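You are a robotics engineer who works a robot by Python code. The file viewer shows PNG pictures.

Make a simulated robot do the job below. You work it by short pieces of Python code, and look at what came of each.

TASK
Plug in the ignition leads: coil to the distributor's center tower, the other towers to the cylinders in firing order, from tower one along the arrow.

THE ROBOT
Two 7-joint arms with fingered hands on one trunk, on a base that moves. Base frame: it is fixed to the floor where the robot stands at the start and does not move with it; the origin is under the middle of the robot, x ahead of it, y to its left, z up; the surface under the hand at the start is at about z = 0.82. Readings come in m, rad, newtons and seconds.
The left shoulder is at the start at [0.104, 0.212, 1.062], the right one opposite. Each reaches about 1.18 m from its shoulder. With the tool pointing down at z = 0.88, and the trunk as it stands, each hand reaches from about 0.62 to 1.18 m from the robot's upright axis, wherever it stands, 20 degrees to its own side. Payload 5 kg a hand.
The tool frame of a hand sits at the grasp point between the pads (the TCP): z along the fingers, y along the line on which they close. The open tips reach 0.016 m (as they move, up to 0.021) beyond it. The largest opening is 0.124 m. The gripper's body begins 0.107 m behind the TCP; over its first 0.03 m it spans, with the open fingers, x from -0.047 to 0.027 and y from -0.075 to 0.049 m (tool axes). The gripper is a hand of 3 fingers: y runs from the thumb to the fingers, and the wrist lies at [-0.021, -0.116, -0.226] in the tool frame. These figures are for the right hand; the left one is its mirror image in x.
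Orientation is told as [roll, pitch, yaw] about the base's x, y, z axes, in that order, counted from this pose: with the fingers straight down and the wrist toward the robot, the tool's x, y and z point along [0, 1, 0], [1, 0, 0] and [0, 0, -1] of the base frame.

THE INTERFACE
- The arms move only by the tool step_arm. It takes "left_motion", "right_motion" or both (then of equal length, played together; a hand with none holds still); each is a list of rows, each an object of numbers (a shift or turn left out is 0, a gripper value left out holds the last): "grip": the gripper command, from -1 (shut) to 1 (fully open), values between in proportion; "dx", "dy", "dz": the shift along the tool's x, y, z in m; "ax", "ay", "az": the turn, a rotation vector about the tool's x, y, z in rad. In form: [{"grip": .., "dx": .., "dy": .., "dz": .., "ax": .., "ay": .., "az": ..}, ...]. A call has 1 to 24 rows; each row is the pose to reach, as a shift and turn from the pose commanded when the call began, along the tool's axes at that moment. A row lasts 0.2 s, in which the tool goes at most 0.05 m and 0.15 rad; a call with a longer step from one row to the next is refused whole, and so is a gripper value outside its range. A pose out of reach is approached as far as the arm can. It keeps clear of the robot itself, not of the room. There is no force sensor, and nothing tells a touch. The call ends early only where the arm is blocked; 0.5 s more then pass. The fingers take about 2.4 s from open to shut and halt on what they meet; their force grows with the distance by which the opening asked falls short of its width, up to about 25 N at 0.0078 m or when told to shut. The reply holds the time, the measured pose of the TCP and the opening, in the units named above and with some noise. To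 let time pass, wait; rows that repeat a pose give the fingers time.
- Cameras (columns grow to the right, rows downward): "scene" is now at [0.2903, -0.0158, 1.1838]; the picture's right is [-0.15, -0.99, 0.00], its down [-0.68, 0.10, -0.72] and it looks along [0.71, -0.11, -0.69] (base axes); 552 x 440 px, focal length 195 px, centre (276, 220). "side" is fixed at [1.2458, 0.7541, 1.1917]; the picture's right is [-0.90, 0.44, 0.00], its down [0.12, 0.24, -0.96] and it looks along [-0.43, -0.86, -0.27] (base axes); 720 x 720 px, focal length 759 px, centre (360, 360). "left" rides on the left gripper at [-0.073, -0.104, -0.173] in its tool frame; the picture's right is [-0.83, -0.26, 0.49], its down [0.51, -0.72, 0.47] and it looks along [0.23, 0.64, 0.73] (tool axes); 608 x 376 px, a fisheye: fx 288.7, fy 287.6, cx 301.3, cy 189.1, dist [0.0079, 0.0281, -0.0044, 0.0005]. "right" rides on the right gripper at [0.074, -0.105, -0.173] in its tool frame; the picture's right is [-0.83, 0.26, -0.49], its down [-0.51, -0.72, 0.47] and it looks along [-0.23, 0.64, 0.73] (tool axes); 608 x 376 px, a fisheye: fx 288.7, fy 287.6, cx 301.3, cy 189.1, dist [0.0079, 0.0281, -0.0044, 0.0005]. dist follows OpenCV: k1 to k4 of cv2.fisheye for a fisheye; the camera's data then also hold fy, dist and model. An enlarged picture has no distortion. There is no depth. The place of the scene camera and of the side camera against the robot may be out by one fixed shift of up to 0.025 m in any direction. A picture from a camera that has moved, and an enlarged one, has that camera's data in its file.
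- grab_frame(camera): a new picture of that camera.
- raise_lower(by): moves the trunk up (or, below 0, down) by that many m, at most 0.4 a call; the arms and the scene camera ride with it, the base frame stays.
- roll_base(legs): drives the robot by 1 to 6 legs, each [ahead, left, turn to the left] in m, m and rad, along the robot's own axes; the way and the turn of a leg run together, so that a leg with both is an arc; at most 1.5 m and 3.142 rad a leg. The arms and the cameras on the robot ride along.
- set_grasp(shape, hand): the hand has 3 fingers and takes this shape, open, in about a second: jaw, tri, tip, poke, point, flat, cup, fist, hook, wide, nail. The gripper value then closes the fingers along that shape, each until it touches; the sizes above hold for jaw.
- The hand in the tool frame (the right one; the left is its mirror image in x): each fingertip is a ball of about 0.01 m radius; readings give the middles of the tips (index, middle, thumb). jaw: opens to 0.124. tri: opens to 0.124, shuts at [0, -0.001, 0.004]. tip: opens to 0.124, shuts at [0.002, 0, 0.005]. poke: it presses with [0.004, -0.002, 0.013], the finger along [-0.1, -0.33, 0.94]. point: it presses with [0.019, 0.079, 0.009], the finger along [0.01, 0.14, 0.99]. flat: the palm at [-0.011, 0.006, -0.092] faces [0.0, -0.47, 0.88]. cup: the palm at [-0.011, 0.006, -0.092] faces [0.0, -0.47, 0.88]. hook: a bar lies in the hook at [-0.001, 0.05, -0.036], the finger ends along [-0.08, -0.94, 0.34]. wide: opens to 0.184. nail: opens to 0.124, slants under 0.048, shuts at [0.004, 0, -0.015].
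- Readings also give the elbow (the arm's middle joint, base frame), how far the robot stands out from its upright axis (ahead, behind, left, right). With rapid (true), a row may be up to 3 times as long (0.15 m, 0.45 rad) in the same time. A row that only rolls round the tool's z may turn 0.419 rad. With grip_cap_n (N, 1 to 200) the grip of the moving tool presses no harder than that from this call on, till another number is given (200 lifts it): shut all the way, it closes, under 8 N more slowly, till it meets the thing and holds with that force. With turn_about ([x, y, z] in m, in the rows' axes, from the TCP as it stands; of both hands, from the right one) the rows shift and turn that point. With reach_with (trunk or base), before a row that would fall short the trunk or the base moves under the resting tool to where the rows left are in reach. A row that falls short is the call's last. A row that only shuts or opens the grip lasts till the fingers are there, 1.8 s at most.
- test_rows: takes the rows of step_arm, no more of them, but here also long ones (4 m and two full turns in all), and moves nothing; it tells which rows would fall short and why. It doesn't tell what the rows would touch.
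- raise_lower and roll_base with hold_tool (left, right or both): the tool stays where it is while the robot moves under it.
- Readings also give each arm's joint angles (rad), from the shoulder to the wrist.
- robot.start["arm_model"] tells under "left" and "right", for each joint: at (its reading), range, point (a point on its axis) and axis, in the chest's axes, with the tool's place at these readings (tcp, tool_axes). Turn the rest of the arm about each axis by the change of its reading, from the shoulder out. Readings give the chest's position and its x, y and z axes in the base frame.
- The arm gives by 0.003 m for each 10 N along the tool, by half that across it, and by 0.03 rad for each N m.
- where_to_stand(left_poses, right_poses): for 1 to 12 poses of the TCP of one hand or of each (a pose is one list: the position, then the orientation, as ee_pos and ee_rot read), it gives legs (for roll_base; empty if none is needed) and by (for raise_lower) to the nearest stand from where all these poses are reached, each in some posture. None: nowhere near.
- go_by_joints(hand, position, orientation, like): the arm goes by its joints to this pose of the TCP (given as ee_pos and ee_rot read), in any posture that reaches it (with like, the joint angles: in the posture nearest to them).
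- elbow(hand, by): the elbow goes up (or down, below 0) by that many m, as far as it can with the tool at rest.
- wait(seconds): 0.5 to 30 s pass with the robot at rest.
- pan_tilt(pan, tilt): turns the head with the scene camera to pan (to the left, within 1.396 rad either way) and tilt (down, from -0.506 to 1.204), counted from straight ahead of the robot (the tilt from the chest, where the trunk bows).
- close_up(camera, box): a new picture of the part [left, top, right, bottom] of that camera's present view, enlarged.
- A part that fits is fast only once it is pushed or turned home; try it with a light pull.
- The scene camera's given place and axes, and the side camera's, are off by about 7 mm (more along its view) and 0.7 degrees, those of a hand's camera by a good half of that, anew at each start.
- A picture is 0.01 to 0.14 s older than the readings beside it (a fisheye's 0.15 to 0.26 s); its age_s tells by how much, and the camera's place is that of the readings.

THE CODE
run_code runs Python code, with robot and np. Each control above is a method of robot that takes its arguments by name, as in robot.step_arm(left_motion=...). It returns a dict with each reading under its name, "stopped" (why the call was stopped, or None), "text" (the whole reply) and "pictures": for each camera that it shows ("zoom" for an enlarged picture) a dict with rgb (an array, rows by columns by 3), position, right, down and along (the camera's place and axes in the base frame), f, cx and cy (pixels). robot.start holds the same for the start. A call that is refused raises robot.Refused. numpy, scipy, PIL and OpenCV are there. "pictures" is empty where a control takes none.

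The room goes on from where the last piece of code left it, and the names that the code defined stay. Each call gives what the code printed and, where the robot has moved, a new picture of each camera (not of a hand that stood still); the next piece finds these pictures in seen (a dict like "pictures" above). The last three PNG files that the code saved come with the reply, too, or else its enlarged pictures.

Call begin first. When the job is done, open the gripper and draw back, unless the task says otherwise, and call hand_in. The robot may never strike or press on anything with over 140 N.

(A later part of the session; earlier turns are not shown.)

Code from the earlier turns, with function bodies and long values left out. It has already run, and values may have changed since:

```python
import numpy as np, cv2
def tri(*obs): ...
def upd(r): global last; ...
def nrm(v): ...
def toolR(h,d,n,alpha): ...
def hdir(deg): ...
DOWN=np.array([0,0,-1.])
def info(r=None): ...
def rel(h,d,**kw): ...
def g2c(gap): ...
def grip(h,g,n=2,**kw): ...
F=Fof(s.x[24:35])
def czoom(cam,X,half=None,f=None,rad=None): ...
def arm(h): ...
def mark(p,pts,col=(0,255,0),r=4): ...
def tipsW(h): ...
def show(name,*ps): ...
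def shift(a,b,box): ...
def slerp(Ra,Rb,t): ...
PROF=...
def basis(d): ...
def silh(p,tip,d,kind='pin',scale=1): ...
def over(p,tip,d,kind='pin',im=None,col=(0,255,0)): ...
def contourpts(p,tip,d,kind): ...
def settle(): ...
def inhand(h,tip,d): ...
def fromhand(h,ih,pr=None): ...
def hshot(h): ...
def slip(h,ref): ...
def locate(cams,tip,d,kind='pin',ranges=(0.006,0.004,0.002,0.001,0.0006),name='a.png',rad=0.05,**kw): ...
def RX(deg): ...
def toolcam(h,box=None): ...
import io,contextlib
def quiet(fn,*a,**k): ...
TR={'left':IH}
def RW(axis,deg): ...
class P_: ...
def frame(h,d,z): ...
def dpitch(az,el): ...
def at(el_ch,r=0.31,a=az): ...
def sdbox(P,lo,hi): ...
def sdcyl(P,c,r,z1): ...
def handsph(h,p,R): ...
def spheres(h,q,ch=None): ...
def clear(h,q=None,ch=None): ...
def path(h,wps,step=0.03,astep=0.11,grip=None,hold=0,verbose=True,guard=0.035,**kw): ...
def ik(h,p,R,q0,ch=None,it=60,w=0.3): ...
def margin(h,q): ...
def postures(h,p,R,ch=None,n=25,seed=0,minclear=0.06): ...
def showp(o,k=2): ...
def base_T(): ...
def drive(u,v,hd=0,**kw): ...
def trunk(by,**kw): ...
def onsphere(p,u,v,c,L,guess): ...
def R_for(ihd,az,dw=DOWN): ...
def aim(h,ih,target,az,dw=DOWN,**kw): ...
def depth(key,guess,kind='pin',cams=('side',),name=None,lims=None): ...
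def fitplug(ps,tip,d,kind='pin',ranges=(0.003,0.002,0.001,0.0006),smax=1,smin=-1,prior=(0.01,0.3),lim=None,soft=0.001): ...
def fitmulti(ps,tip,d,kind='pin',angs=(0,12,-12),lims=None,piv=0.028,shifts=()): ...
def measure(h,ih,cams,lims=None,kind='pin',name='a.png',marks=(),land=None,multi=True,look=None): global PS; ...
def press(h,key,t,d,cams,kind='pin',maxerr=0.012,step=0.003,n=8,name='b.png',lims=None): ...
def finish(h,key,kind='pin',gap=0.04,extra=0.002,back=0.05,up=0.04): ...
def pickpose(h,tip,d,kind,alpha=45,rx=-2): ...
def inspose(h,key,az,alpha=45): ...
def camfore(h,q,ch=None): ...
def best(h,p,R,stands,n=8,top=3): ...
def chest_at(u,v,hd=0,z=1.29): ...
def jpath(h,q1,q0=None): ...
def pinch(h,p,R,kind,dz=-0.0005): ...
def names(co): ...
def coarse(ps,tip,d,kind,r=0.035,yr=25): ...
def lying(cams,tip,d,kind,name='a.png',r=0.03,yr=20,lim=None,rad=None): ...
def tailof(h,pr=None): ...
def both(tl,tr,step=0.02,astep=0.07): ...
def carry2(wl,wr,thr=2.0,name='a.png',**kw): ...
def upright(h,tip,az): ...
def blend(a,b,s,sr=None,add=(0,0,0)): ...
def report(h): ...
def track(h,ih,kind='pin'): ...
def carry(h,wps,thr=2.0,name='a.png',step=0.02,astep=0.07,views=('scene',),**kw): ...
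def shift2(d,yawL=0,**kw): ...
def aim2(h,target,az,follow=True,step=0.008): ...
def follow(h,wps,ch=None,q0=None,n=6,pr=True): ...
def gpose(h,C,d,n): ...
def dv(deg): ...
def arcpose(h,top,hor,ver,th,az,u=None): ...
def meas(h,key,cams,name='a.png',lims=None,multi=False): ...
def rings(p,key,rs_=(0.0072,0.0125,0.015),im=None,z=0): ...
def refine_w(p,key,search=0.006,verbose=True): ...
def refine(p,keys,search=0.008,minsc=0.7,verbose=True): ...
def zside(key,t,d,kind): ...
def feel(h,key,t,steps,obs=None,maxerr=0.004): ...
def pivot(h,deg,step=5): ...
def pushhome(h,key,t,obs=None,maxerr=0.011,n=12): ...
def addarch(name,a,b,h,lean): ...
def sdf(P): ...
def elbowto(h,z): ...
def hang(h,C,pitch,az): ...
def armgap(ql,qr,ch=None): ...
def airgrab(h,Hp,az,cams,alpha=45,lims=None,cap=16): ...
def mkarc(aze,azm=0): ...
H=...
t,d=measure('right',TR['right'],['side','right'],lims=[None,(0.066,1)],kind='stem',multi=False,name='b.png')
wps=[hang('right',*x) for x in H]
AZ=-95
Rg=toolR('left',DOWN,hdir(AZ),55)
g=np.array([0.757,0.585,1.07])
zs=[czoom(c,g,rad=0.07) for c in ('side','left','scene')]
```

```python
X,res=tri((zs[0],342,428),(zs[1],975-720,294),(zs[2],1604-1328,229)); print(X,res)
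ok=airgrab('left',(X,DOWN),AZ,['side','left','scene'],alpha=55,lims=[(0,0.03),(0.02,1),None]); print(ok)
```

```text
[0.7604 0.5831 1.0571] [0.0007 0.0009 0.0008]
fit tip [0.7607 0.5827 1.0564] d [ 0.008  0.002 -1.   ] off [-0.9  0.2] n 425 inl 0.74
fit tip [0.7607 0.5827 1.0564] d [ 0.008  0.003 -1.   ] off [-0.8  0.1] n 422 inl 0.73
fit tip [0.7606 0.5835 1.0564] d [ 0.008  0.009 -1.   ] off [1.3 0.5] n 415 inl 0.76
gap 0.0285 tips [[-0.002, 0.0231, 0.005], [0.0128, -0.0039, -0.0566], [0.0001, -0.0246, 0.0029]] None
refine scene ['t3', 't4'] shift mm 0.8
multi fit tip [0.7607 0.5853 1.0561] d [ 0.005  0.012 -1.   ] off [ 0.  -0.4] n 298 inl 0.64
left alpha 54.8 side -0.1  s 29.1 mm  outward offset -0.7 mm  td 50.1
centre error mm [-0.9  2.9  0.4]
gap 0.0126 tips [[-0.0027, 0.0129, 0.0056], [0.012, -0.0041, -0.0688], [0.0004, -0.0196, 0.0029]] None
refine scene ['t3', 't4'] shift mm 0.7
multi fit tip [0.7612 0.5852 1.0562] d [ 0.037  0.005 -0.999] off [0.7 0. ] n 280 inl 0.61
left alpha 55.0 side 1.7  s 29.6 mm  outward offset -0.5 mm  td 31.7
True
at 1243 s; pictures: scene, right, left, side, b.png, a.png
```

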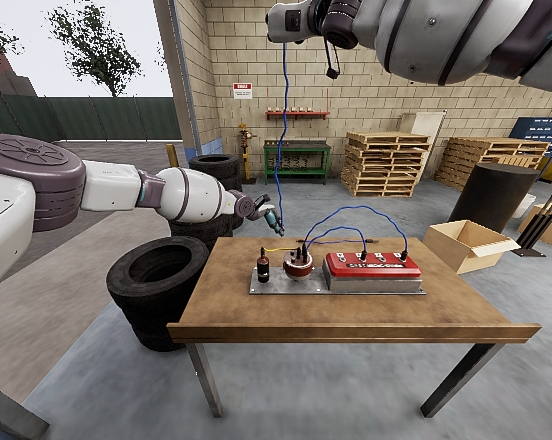

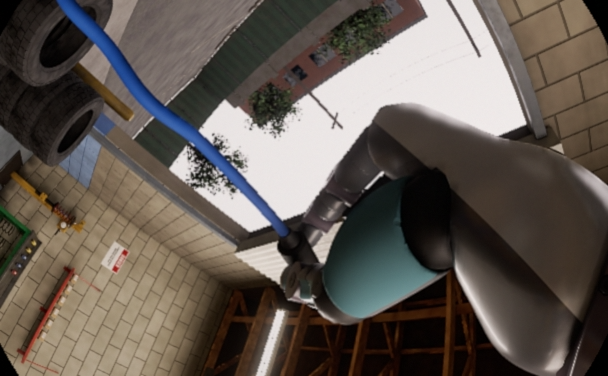

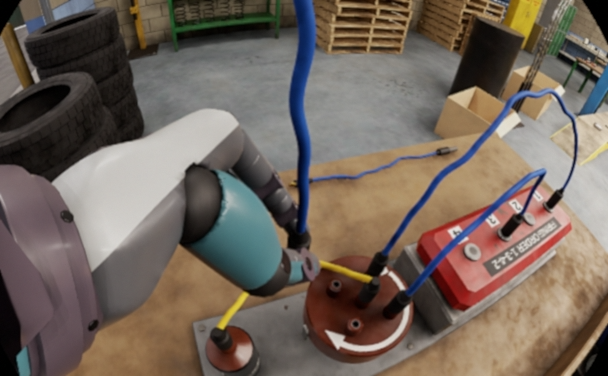

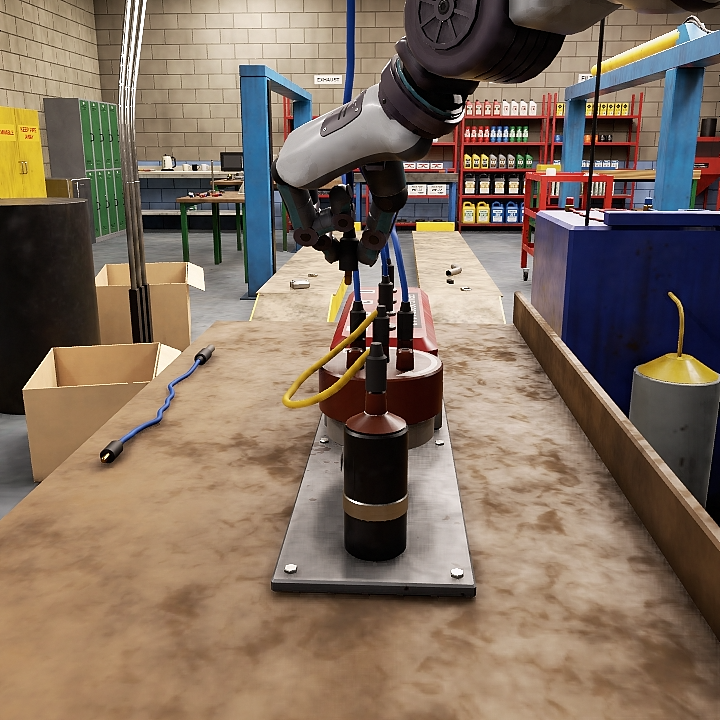

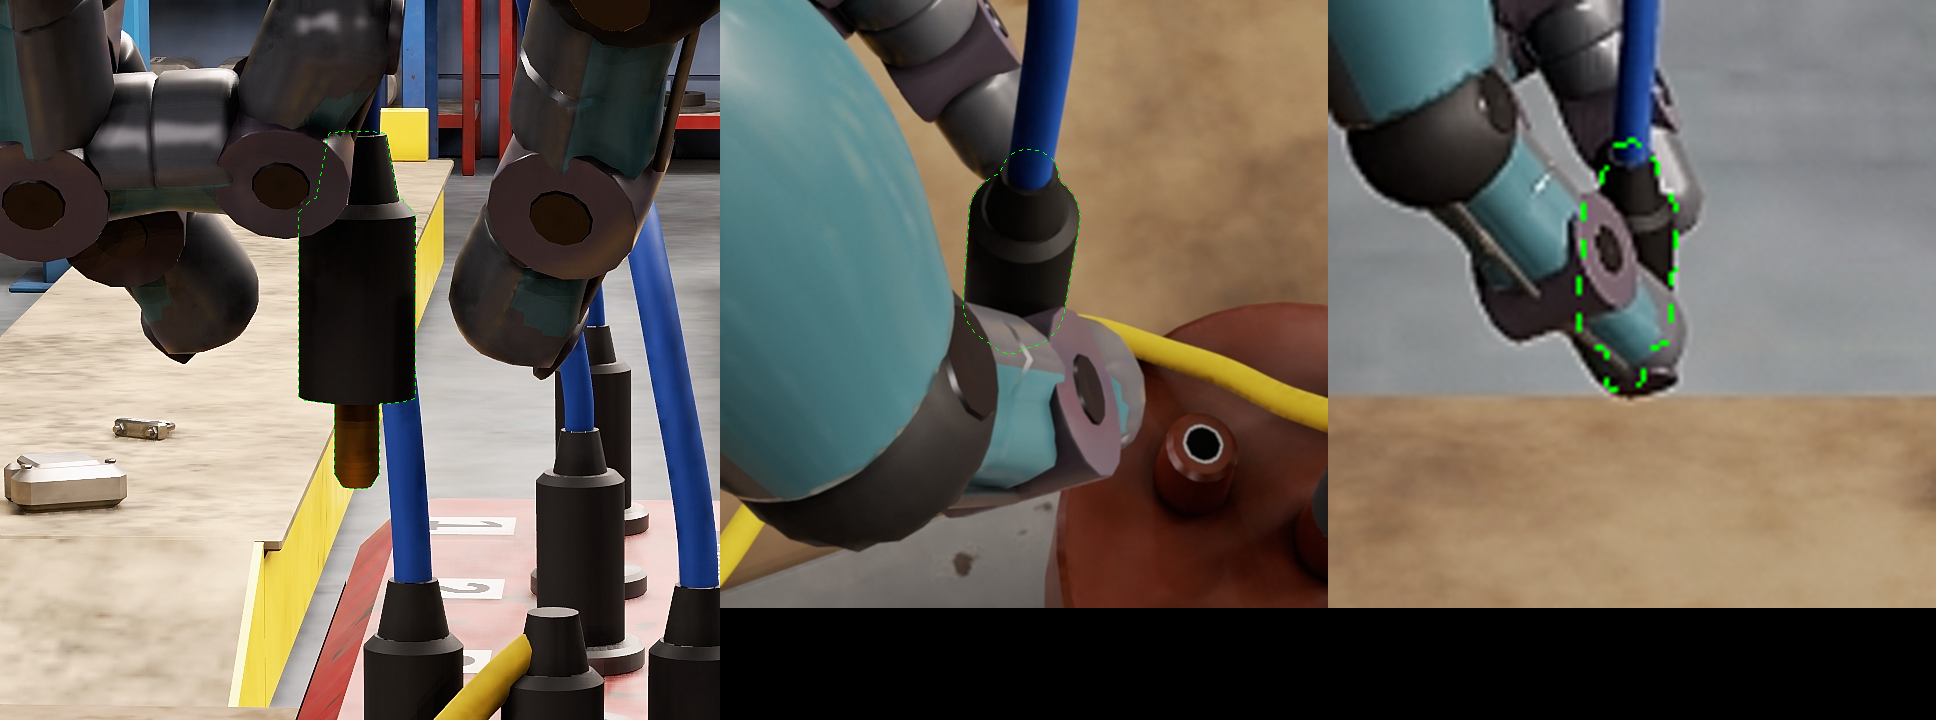

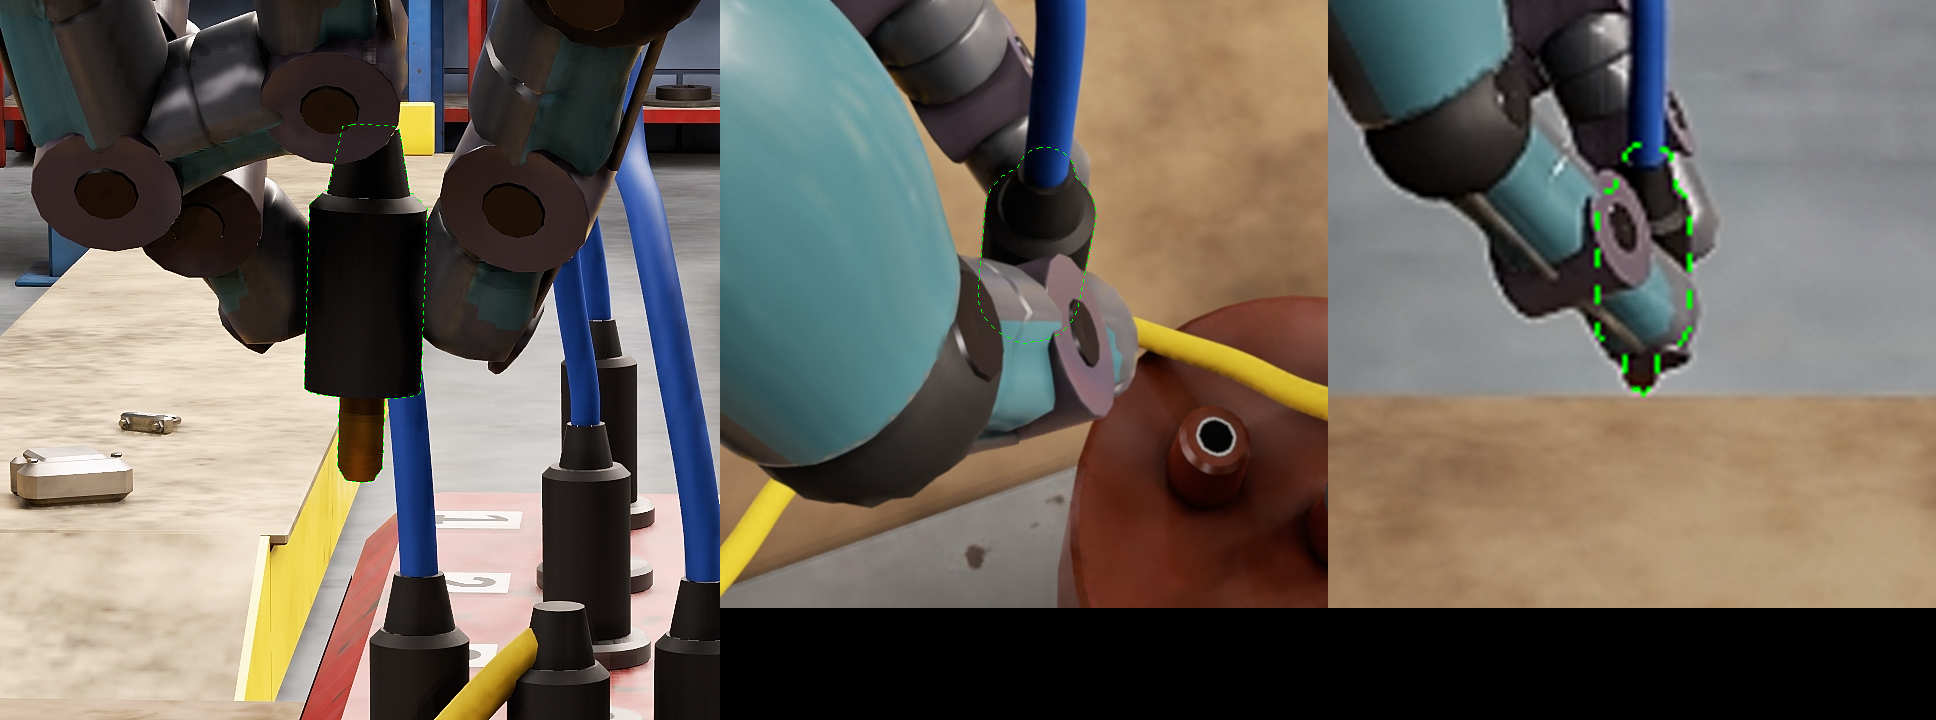

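```python
LP=[(0,0.044),(0.03,1),None]
aim2('left',F['t4']+[0,0.015,0.035],AZ)
aim2('left',F['t4']+[0,0,0.012],AZ)
t,d=meas('left','t4',['side','left','scene'],lims=LP)
```

```text
refine scene ['t3', 't4'] shift mm 0.8
multi fit tip [0.7572 0.5346 0.9941] d [-0.039  0.003 -0.999] off [0.8 0.1] n 308 inl 0.63
left alpha 55.0 side -0.6  s 29.1 mm  outward offset -0.5 mm  td 31.5
tip-hole mm [-0.4 -0.  12.4] [-0.039  0.003 -0.999]
at 1249 s; pictures: scene, right, left, side, a.png
```

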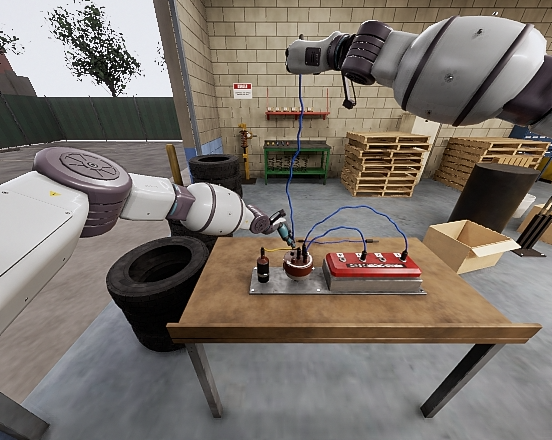

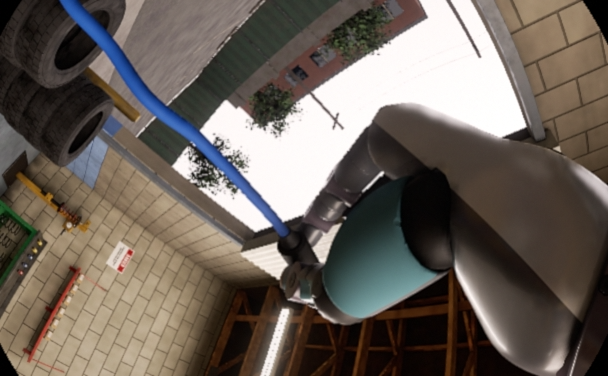

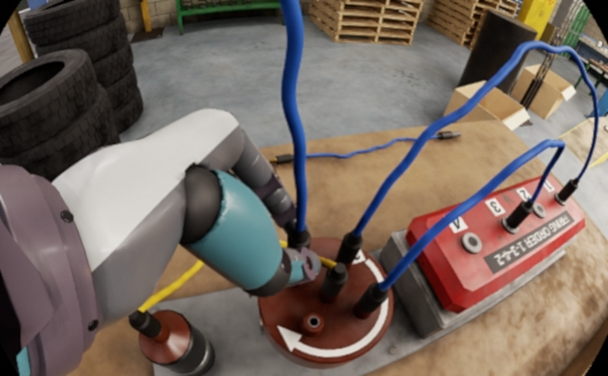

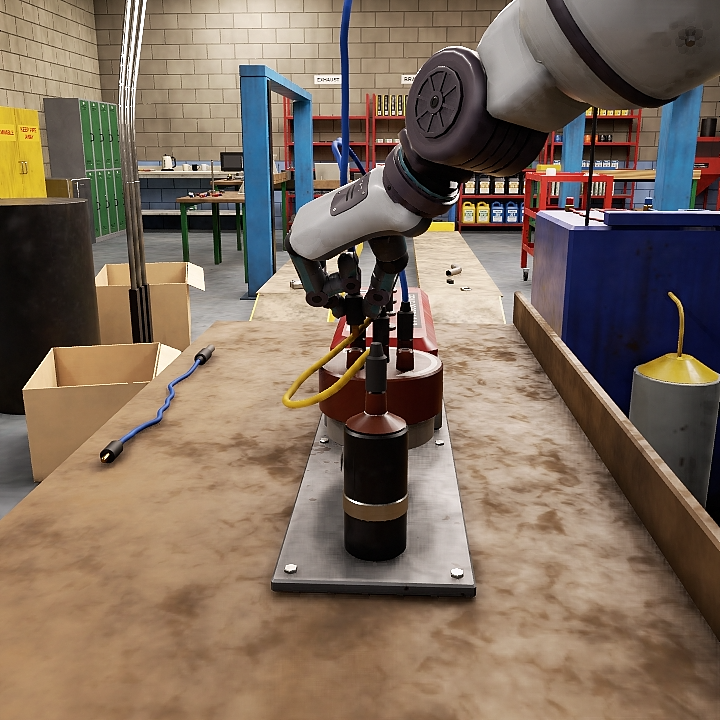

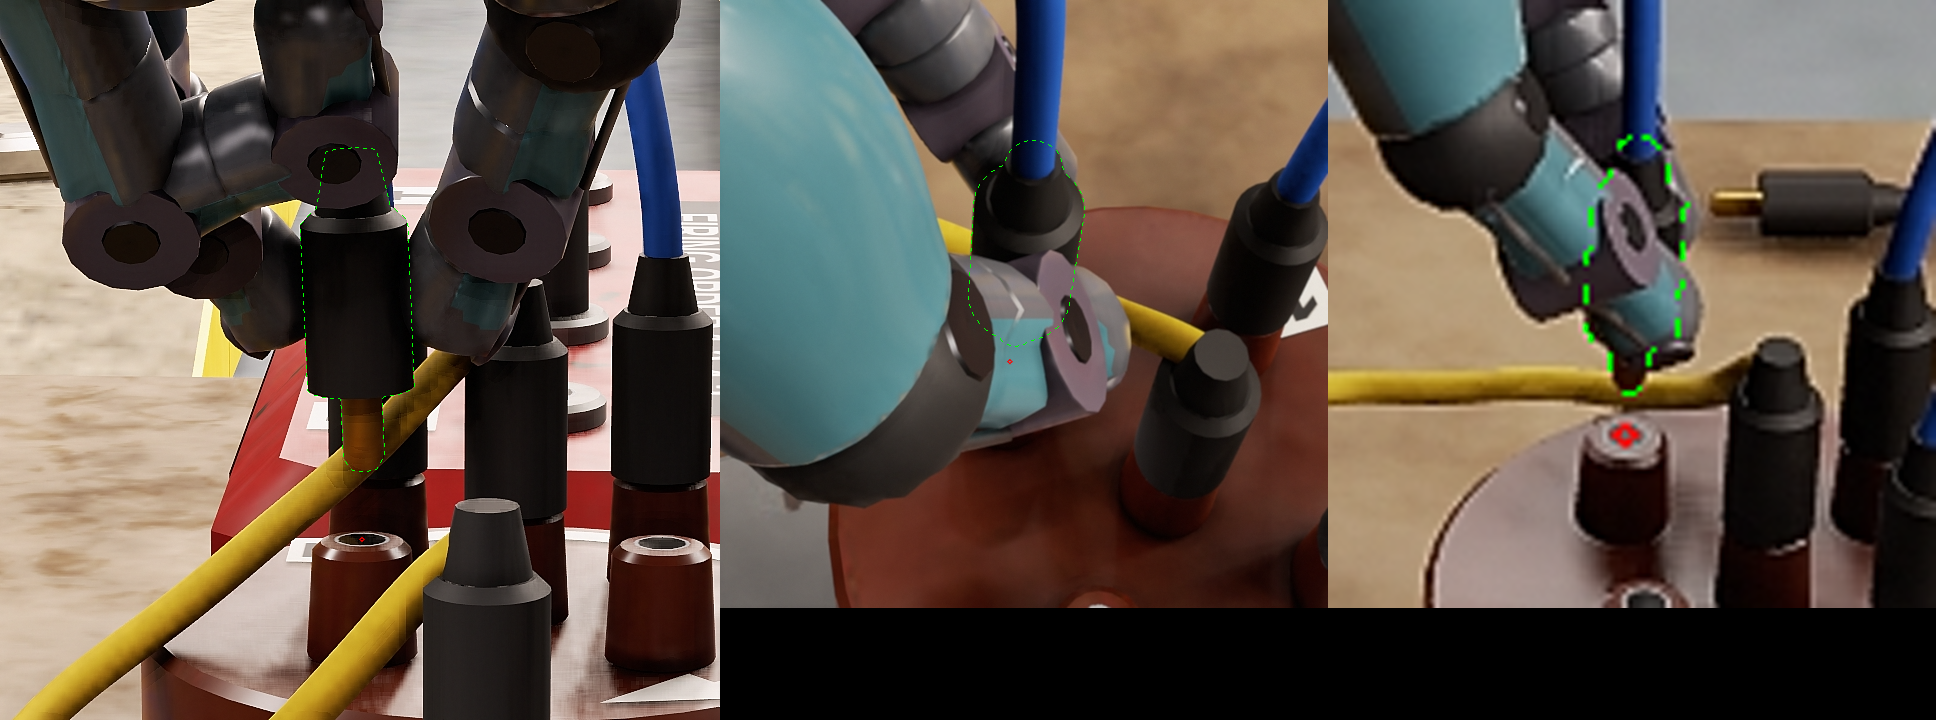

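```python
aim2('left',F['t4']+[0,0,0.0025],AZ)
t,d=meas('left','t4',['side','left','scene'],lims=LP)
```

```text
refine scene ['t3'] shift mm 0.8
multi fit tip [0.7579 0.5362 0.9843] d [-0.004  0.007 -1.   ] off [0.  0.7] n 299 inl 0.63
left alpha 54.7 side -0.8  s 28.9 mm  outward offset -1.8 mm  td 31.5
tip-hole mm [0.3 1.5 2.7] [-0.004  0.007 -1.   ]
at 1251 s; pictures: scene, right, left, side, a.png
```

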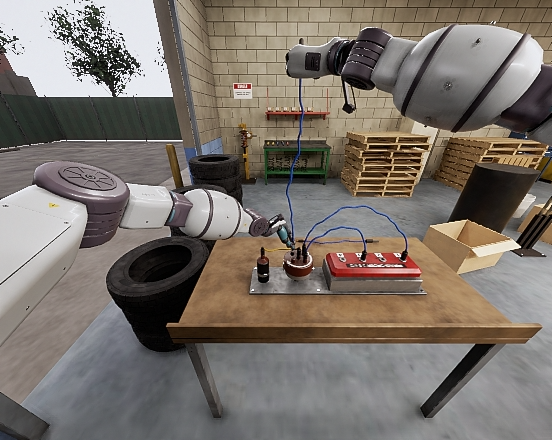

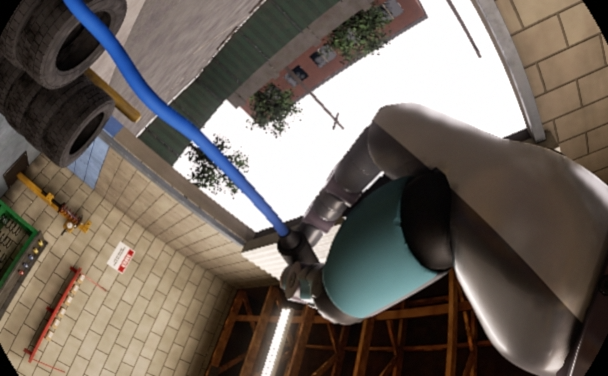

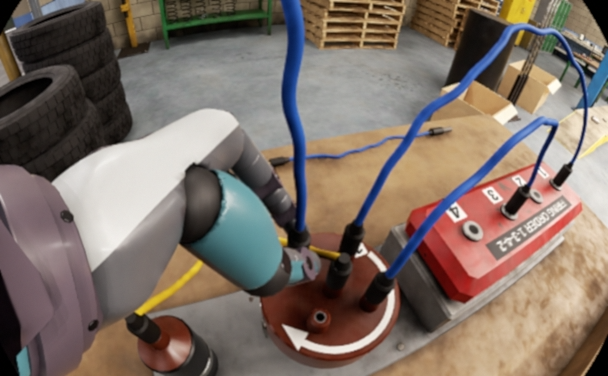

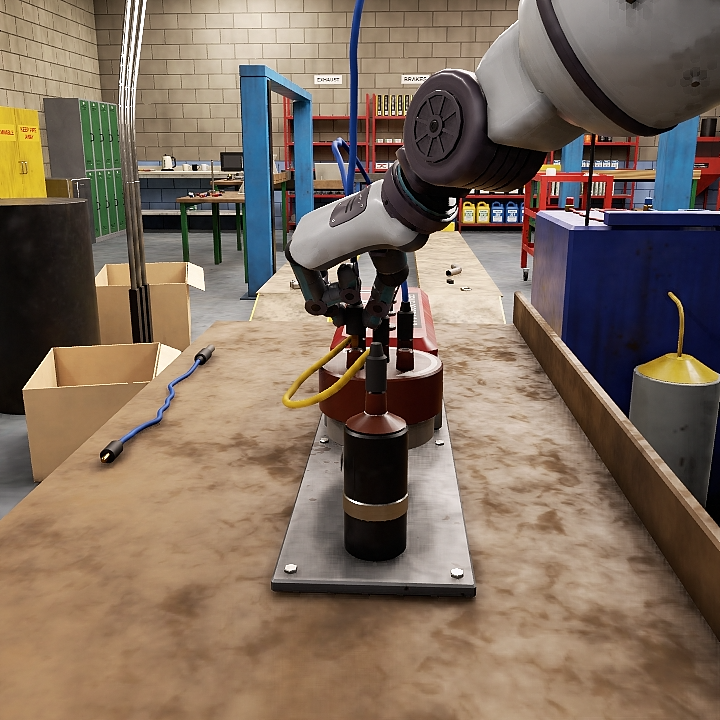

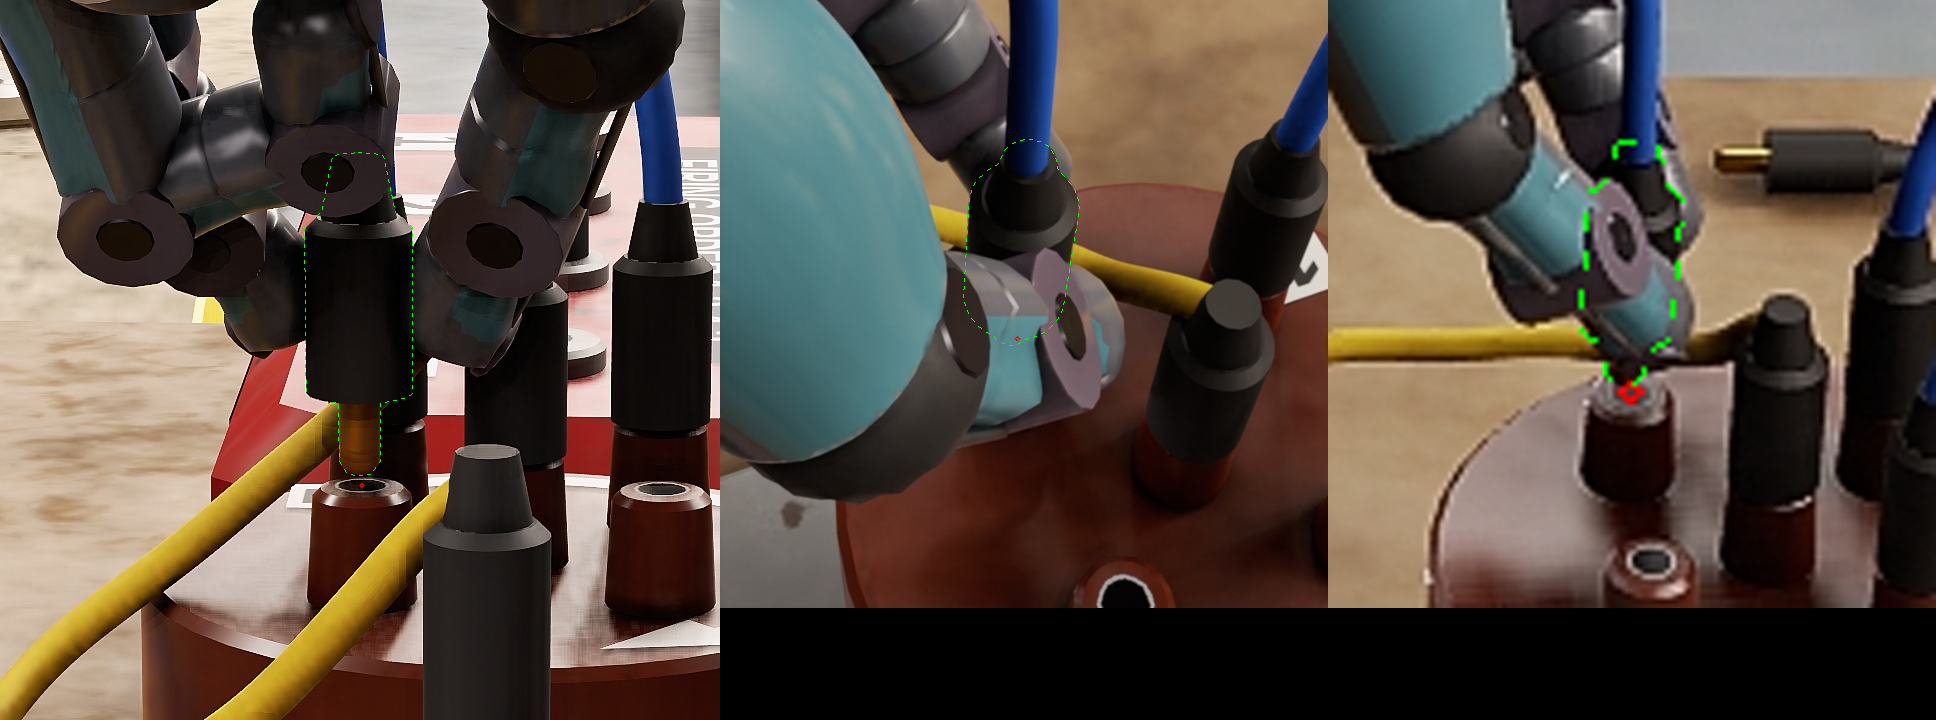

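```python
ZLIM=(0.012,0.044)
def zside(key,t,d,kind):
    p=czoom('side',F[key]+[0,0,0.03],rad=0.06); best_=None
    for g in (-0.002,0,0.002,0.004,0.006):
        buf=io.StringIO()
        with contextlib.redirect_stdout(buf): tt,dd=fitplug([p],t+[0,0,-g],d,kind,ranges=(0.0015,0.001,0.0006),lim=[(PROF[kind][-1][0]-0.055,1) if kind=='stem' else ZLIM],prior=(0.003,0.03))
        s=buf.getvalue().split(); sc=int(s[-3])*float(s[-1])
        if best_ is None or sc>best_[0]: best_=(sc,tt,dd)
    sc,tt,dd=best_; o=p['position']; tt=o+(tt-o)*(F[key][1]-o[1])/(tt[1]-o[1])
    return tt,nrm([dd[0],0,dd[2]]),p
t=feel('left','t4',t,[[-0.0002,-0.0007,0],[0,0,-0.002],[0,0,-0.002],[0,0,-0.002],[0,0,-0.002]],obs='scene')
```

```text
[-0.2 -0.7  0. ] tip [-0.   3.5] du 0.009 err [ 0.7 -0.8  1.4]
[ 0.  0. -2.] tip [0.1 1.4] du 0.012 err [-0.2 -1.9  0.9]
[ 0.  0. -2.] tip [ 0.2 -0. ] du 0.014 err [ 1.1 -0.2  0.6]
[ 0.  0. -2.] tip [-0.1 -2.4] du 0.006 err [ 1.2 -1.6  1.1]
[ 0.  0. -2.] tip [-0.  -3.4] du 0.009 err [ 0.9 -0.1  1.4]
at 1257 s; pictures: scene, left, side, a.png
```

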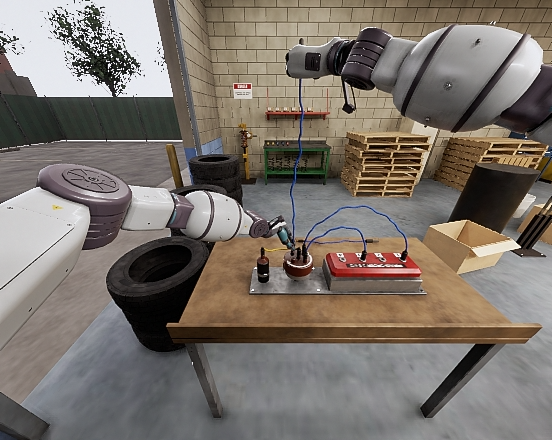

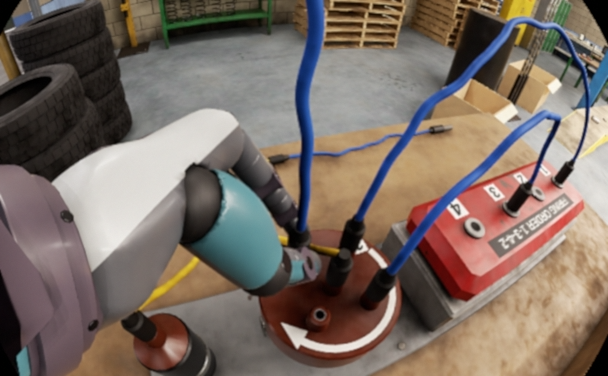

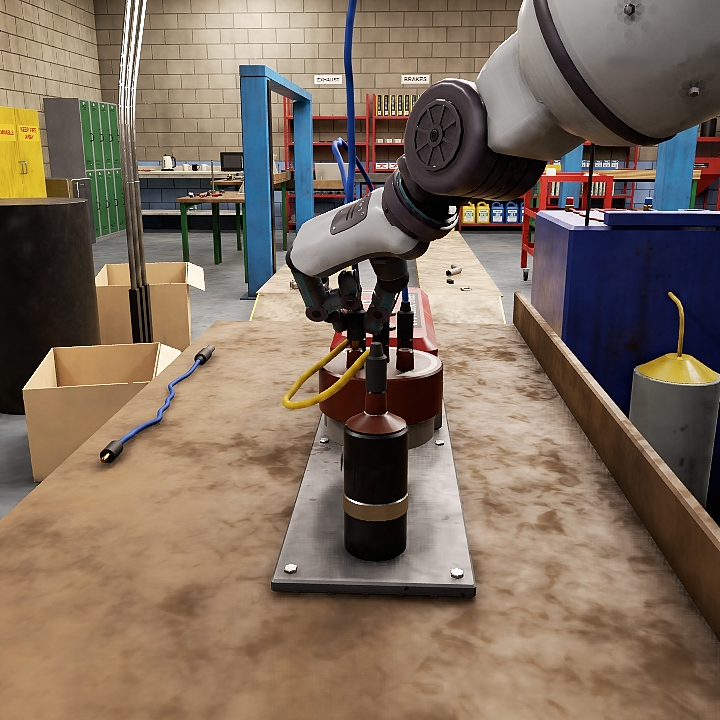

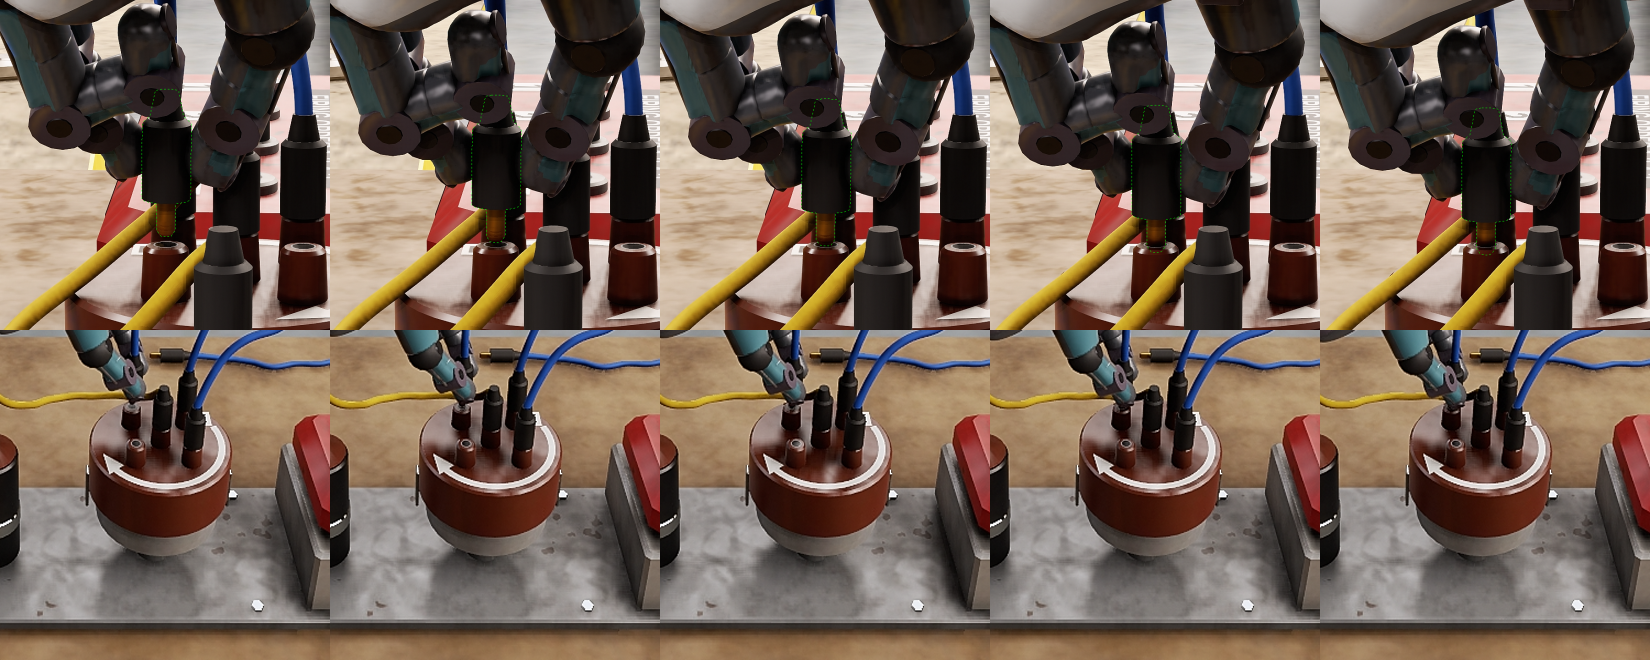

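```python
rel('right',[0,0,-0.016],step=0.006); settle()
show('a.png',czoom('side',F['t4']+[0,0,0.005],rad=0.035),czoom('left',F['t4']+[0,-0.01,0.01],rad=0.04),czoom('scene',F['t4'],half=30))
```

```text
right at [0.7894 0.5368 1.6539] err mm [-0.2 -0.4 -0.2] gap 0.0141 q [2.01, 0.69, -1.45, 1.53, 0.44, -0.23, -0.45] {'arm': (0.413, 'fore', 'arch1'), 'hand': (0.36, 'cam', 'arch1')}
at 1259 s; pictures: scene, right, side, a.png
```

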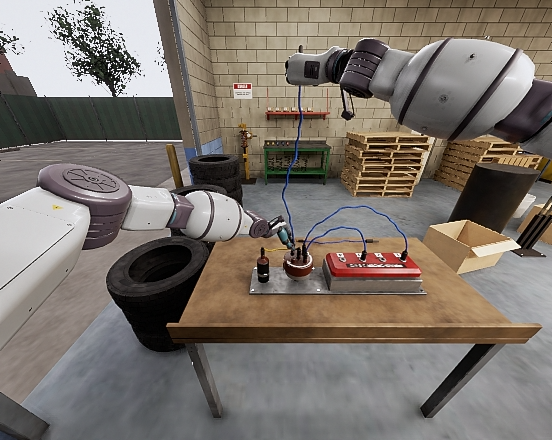

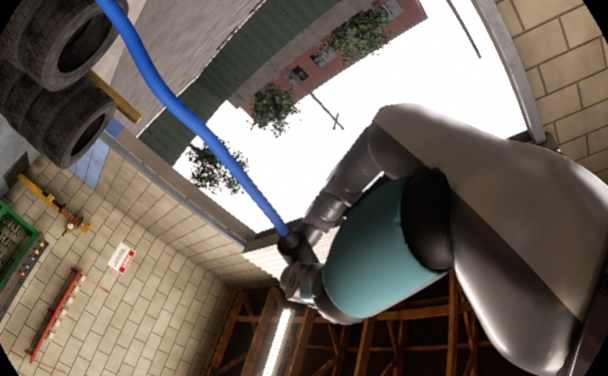

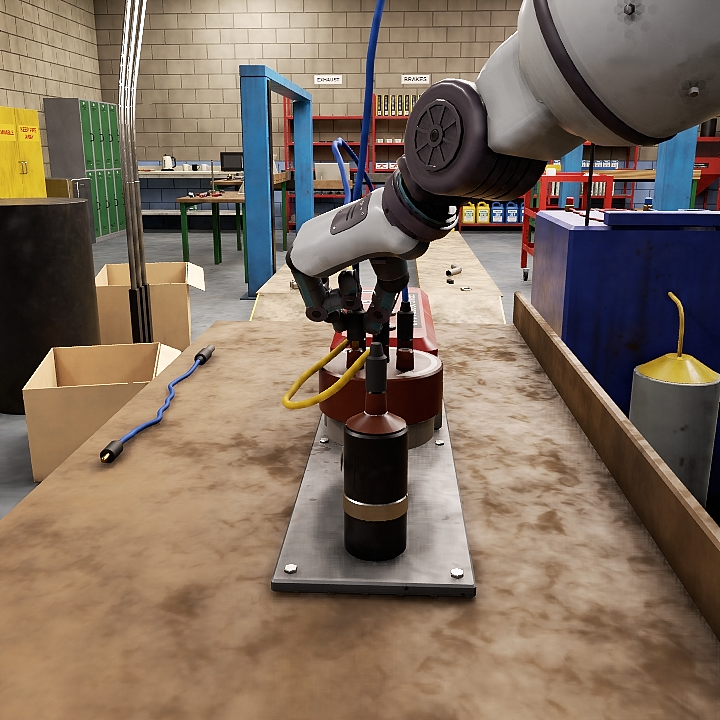

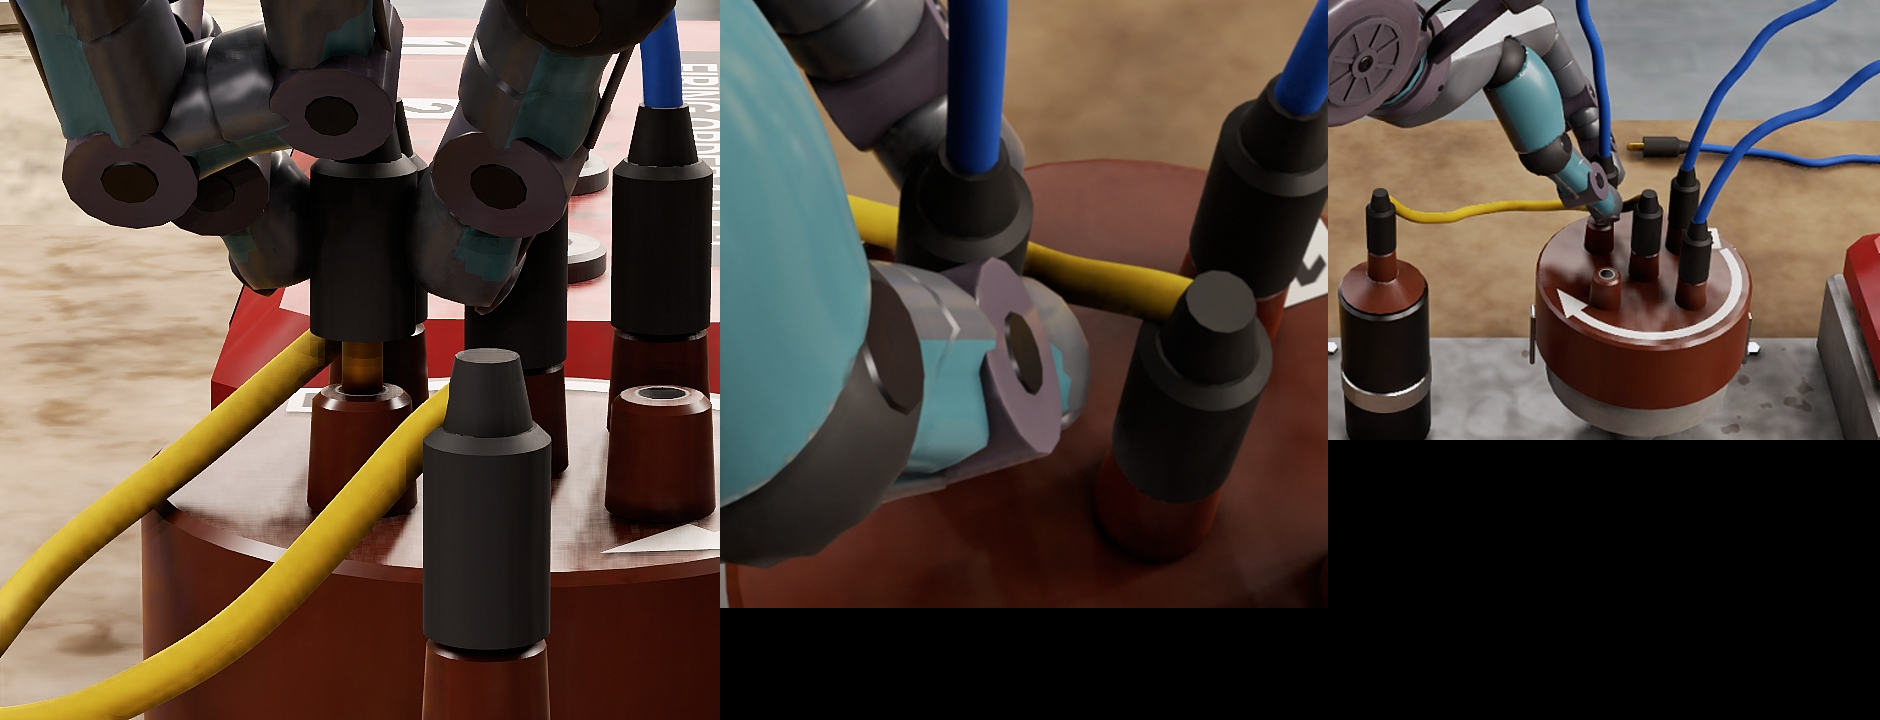

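```python
t=pushhome('left','t4',t,obs='scene',n=2)
show('b.png',czoom('side',F['t4']+[0,0,0.005],rad=0.035),czoom('left',F['t4']+[0,-0.01,0.01],rad=0.04))
```

```text
tip [ 0.  -4.8] du 0.004 err [ 3.1 -0.3  2.9] [[-3, 13, 6], [0, -19, 3]]
tip [ 0.1 -7.7] du 0.007 err [ 1.  -0.6  1.7] [[-3, 13, 6], [0, -19, 3]]
at 1261 s; pictures: scene, left, side, a.png, b.png
```

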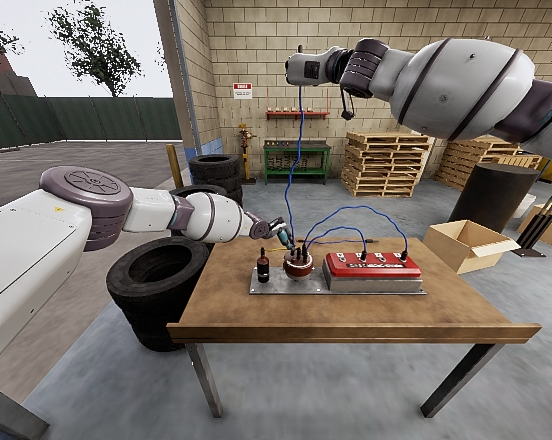

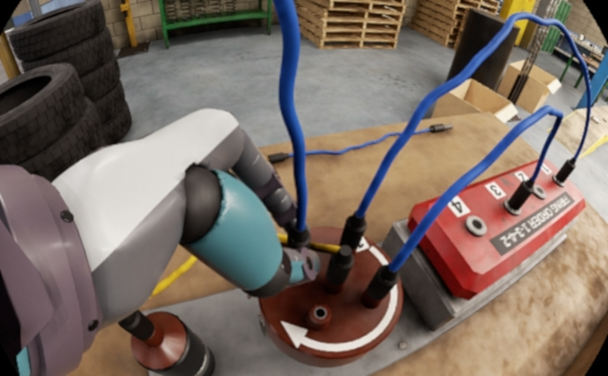

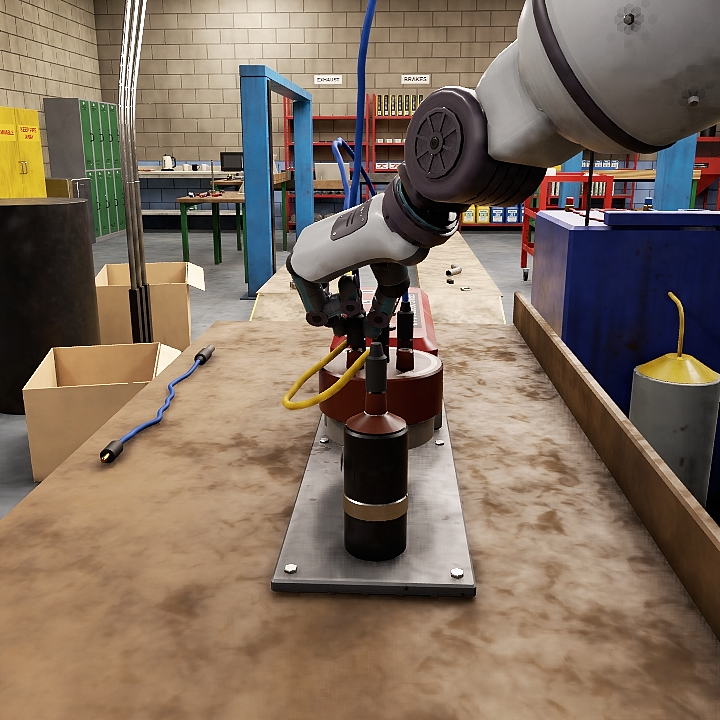

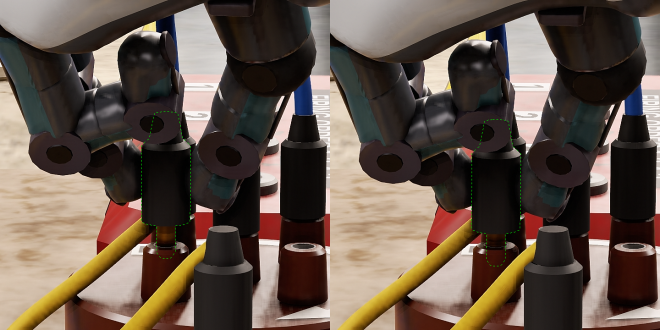

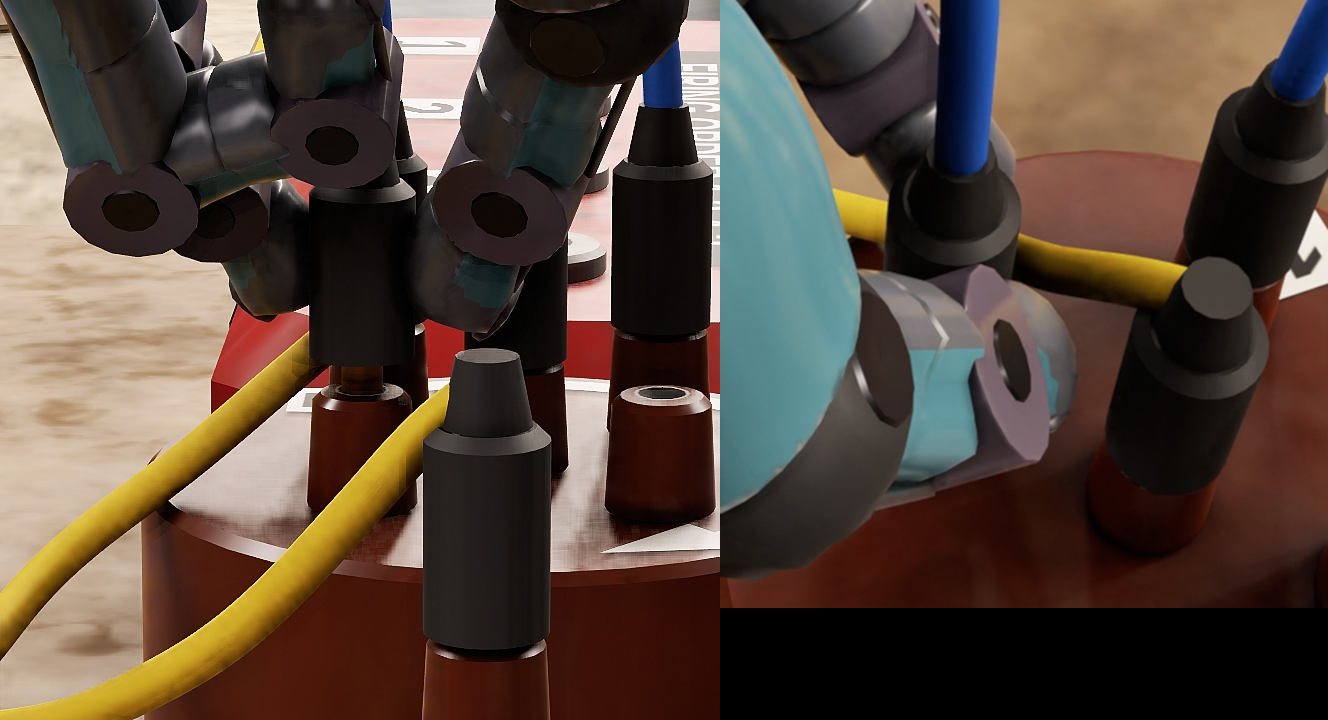

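```python
t=pushhome('left','t4',t,obs='scene',n=7)
```

```text
tip [ 0.  -8.6] du -0.000 err [ 0.9 -1.8  4.4] [[-3, 13, 6], [0, -19, 3]]
tip [ 0.1 -9.4] du -0.005 err [ 0.8 -2.4  6.4] [[-3, 13, 6], [-2, -18, 2]]
tip [  0.1 -15.5] du -0.006 err [ 1.8 -0.7  4.9] [[-3, 13, 6], [-2, -18, 2]]
at 1265 s; pictures: scene, left, side, a.png, b.png
```

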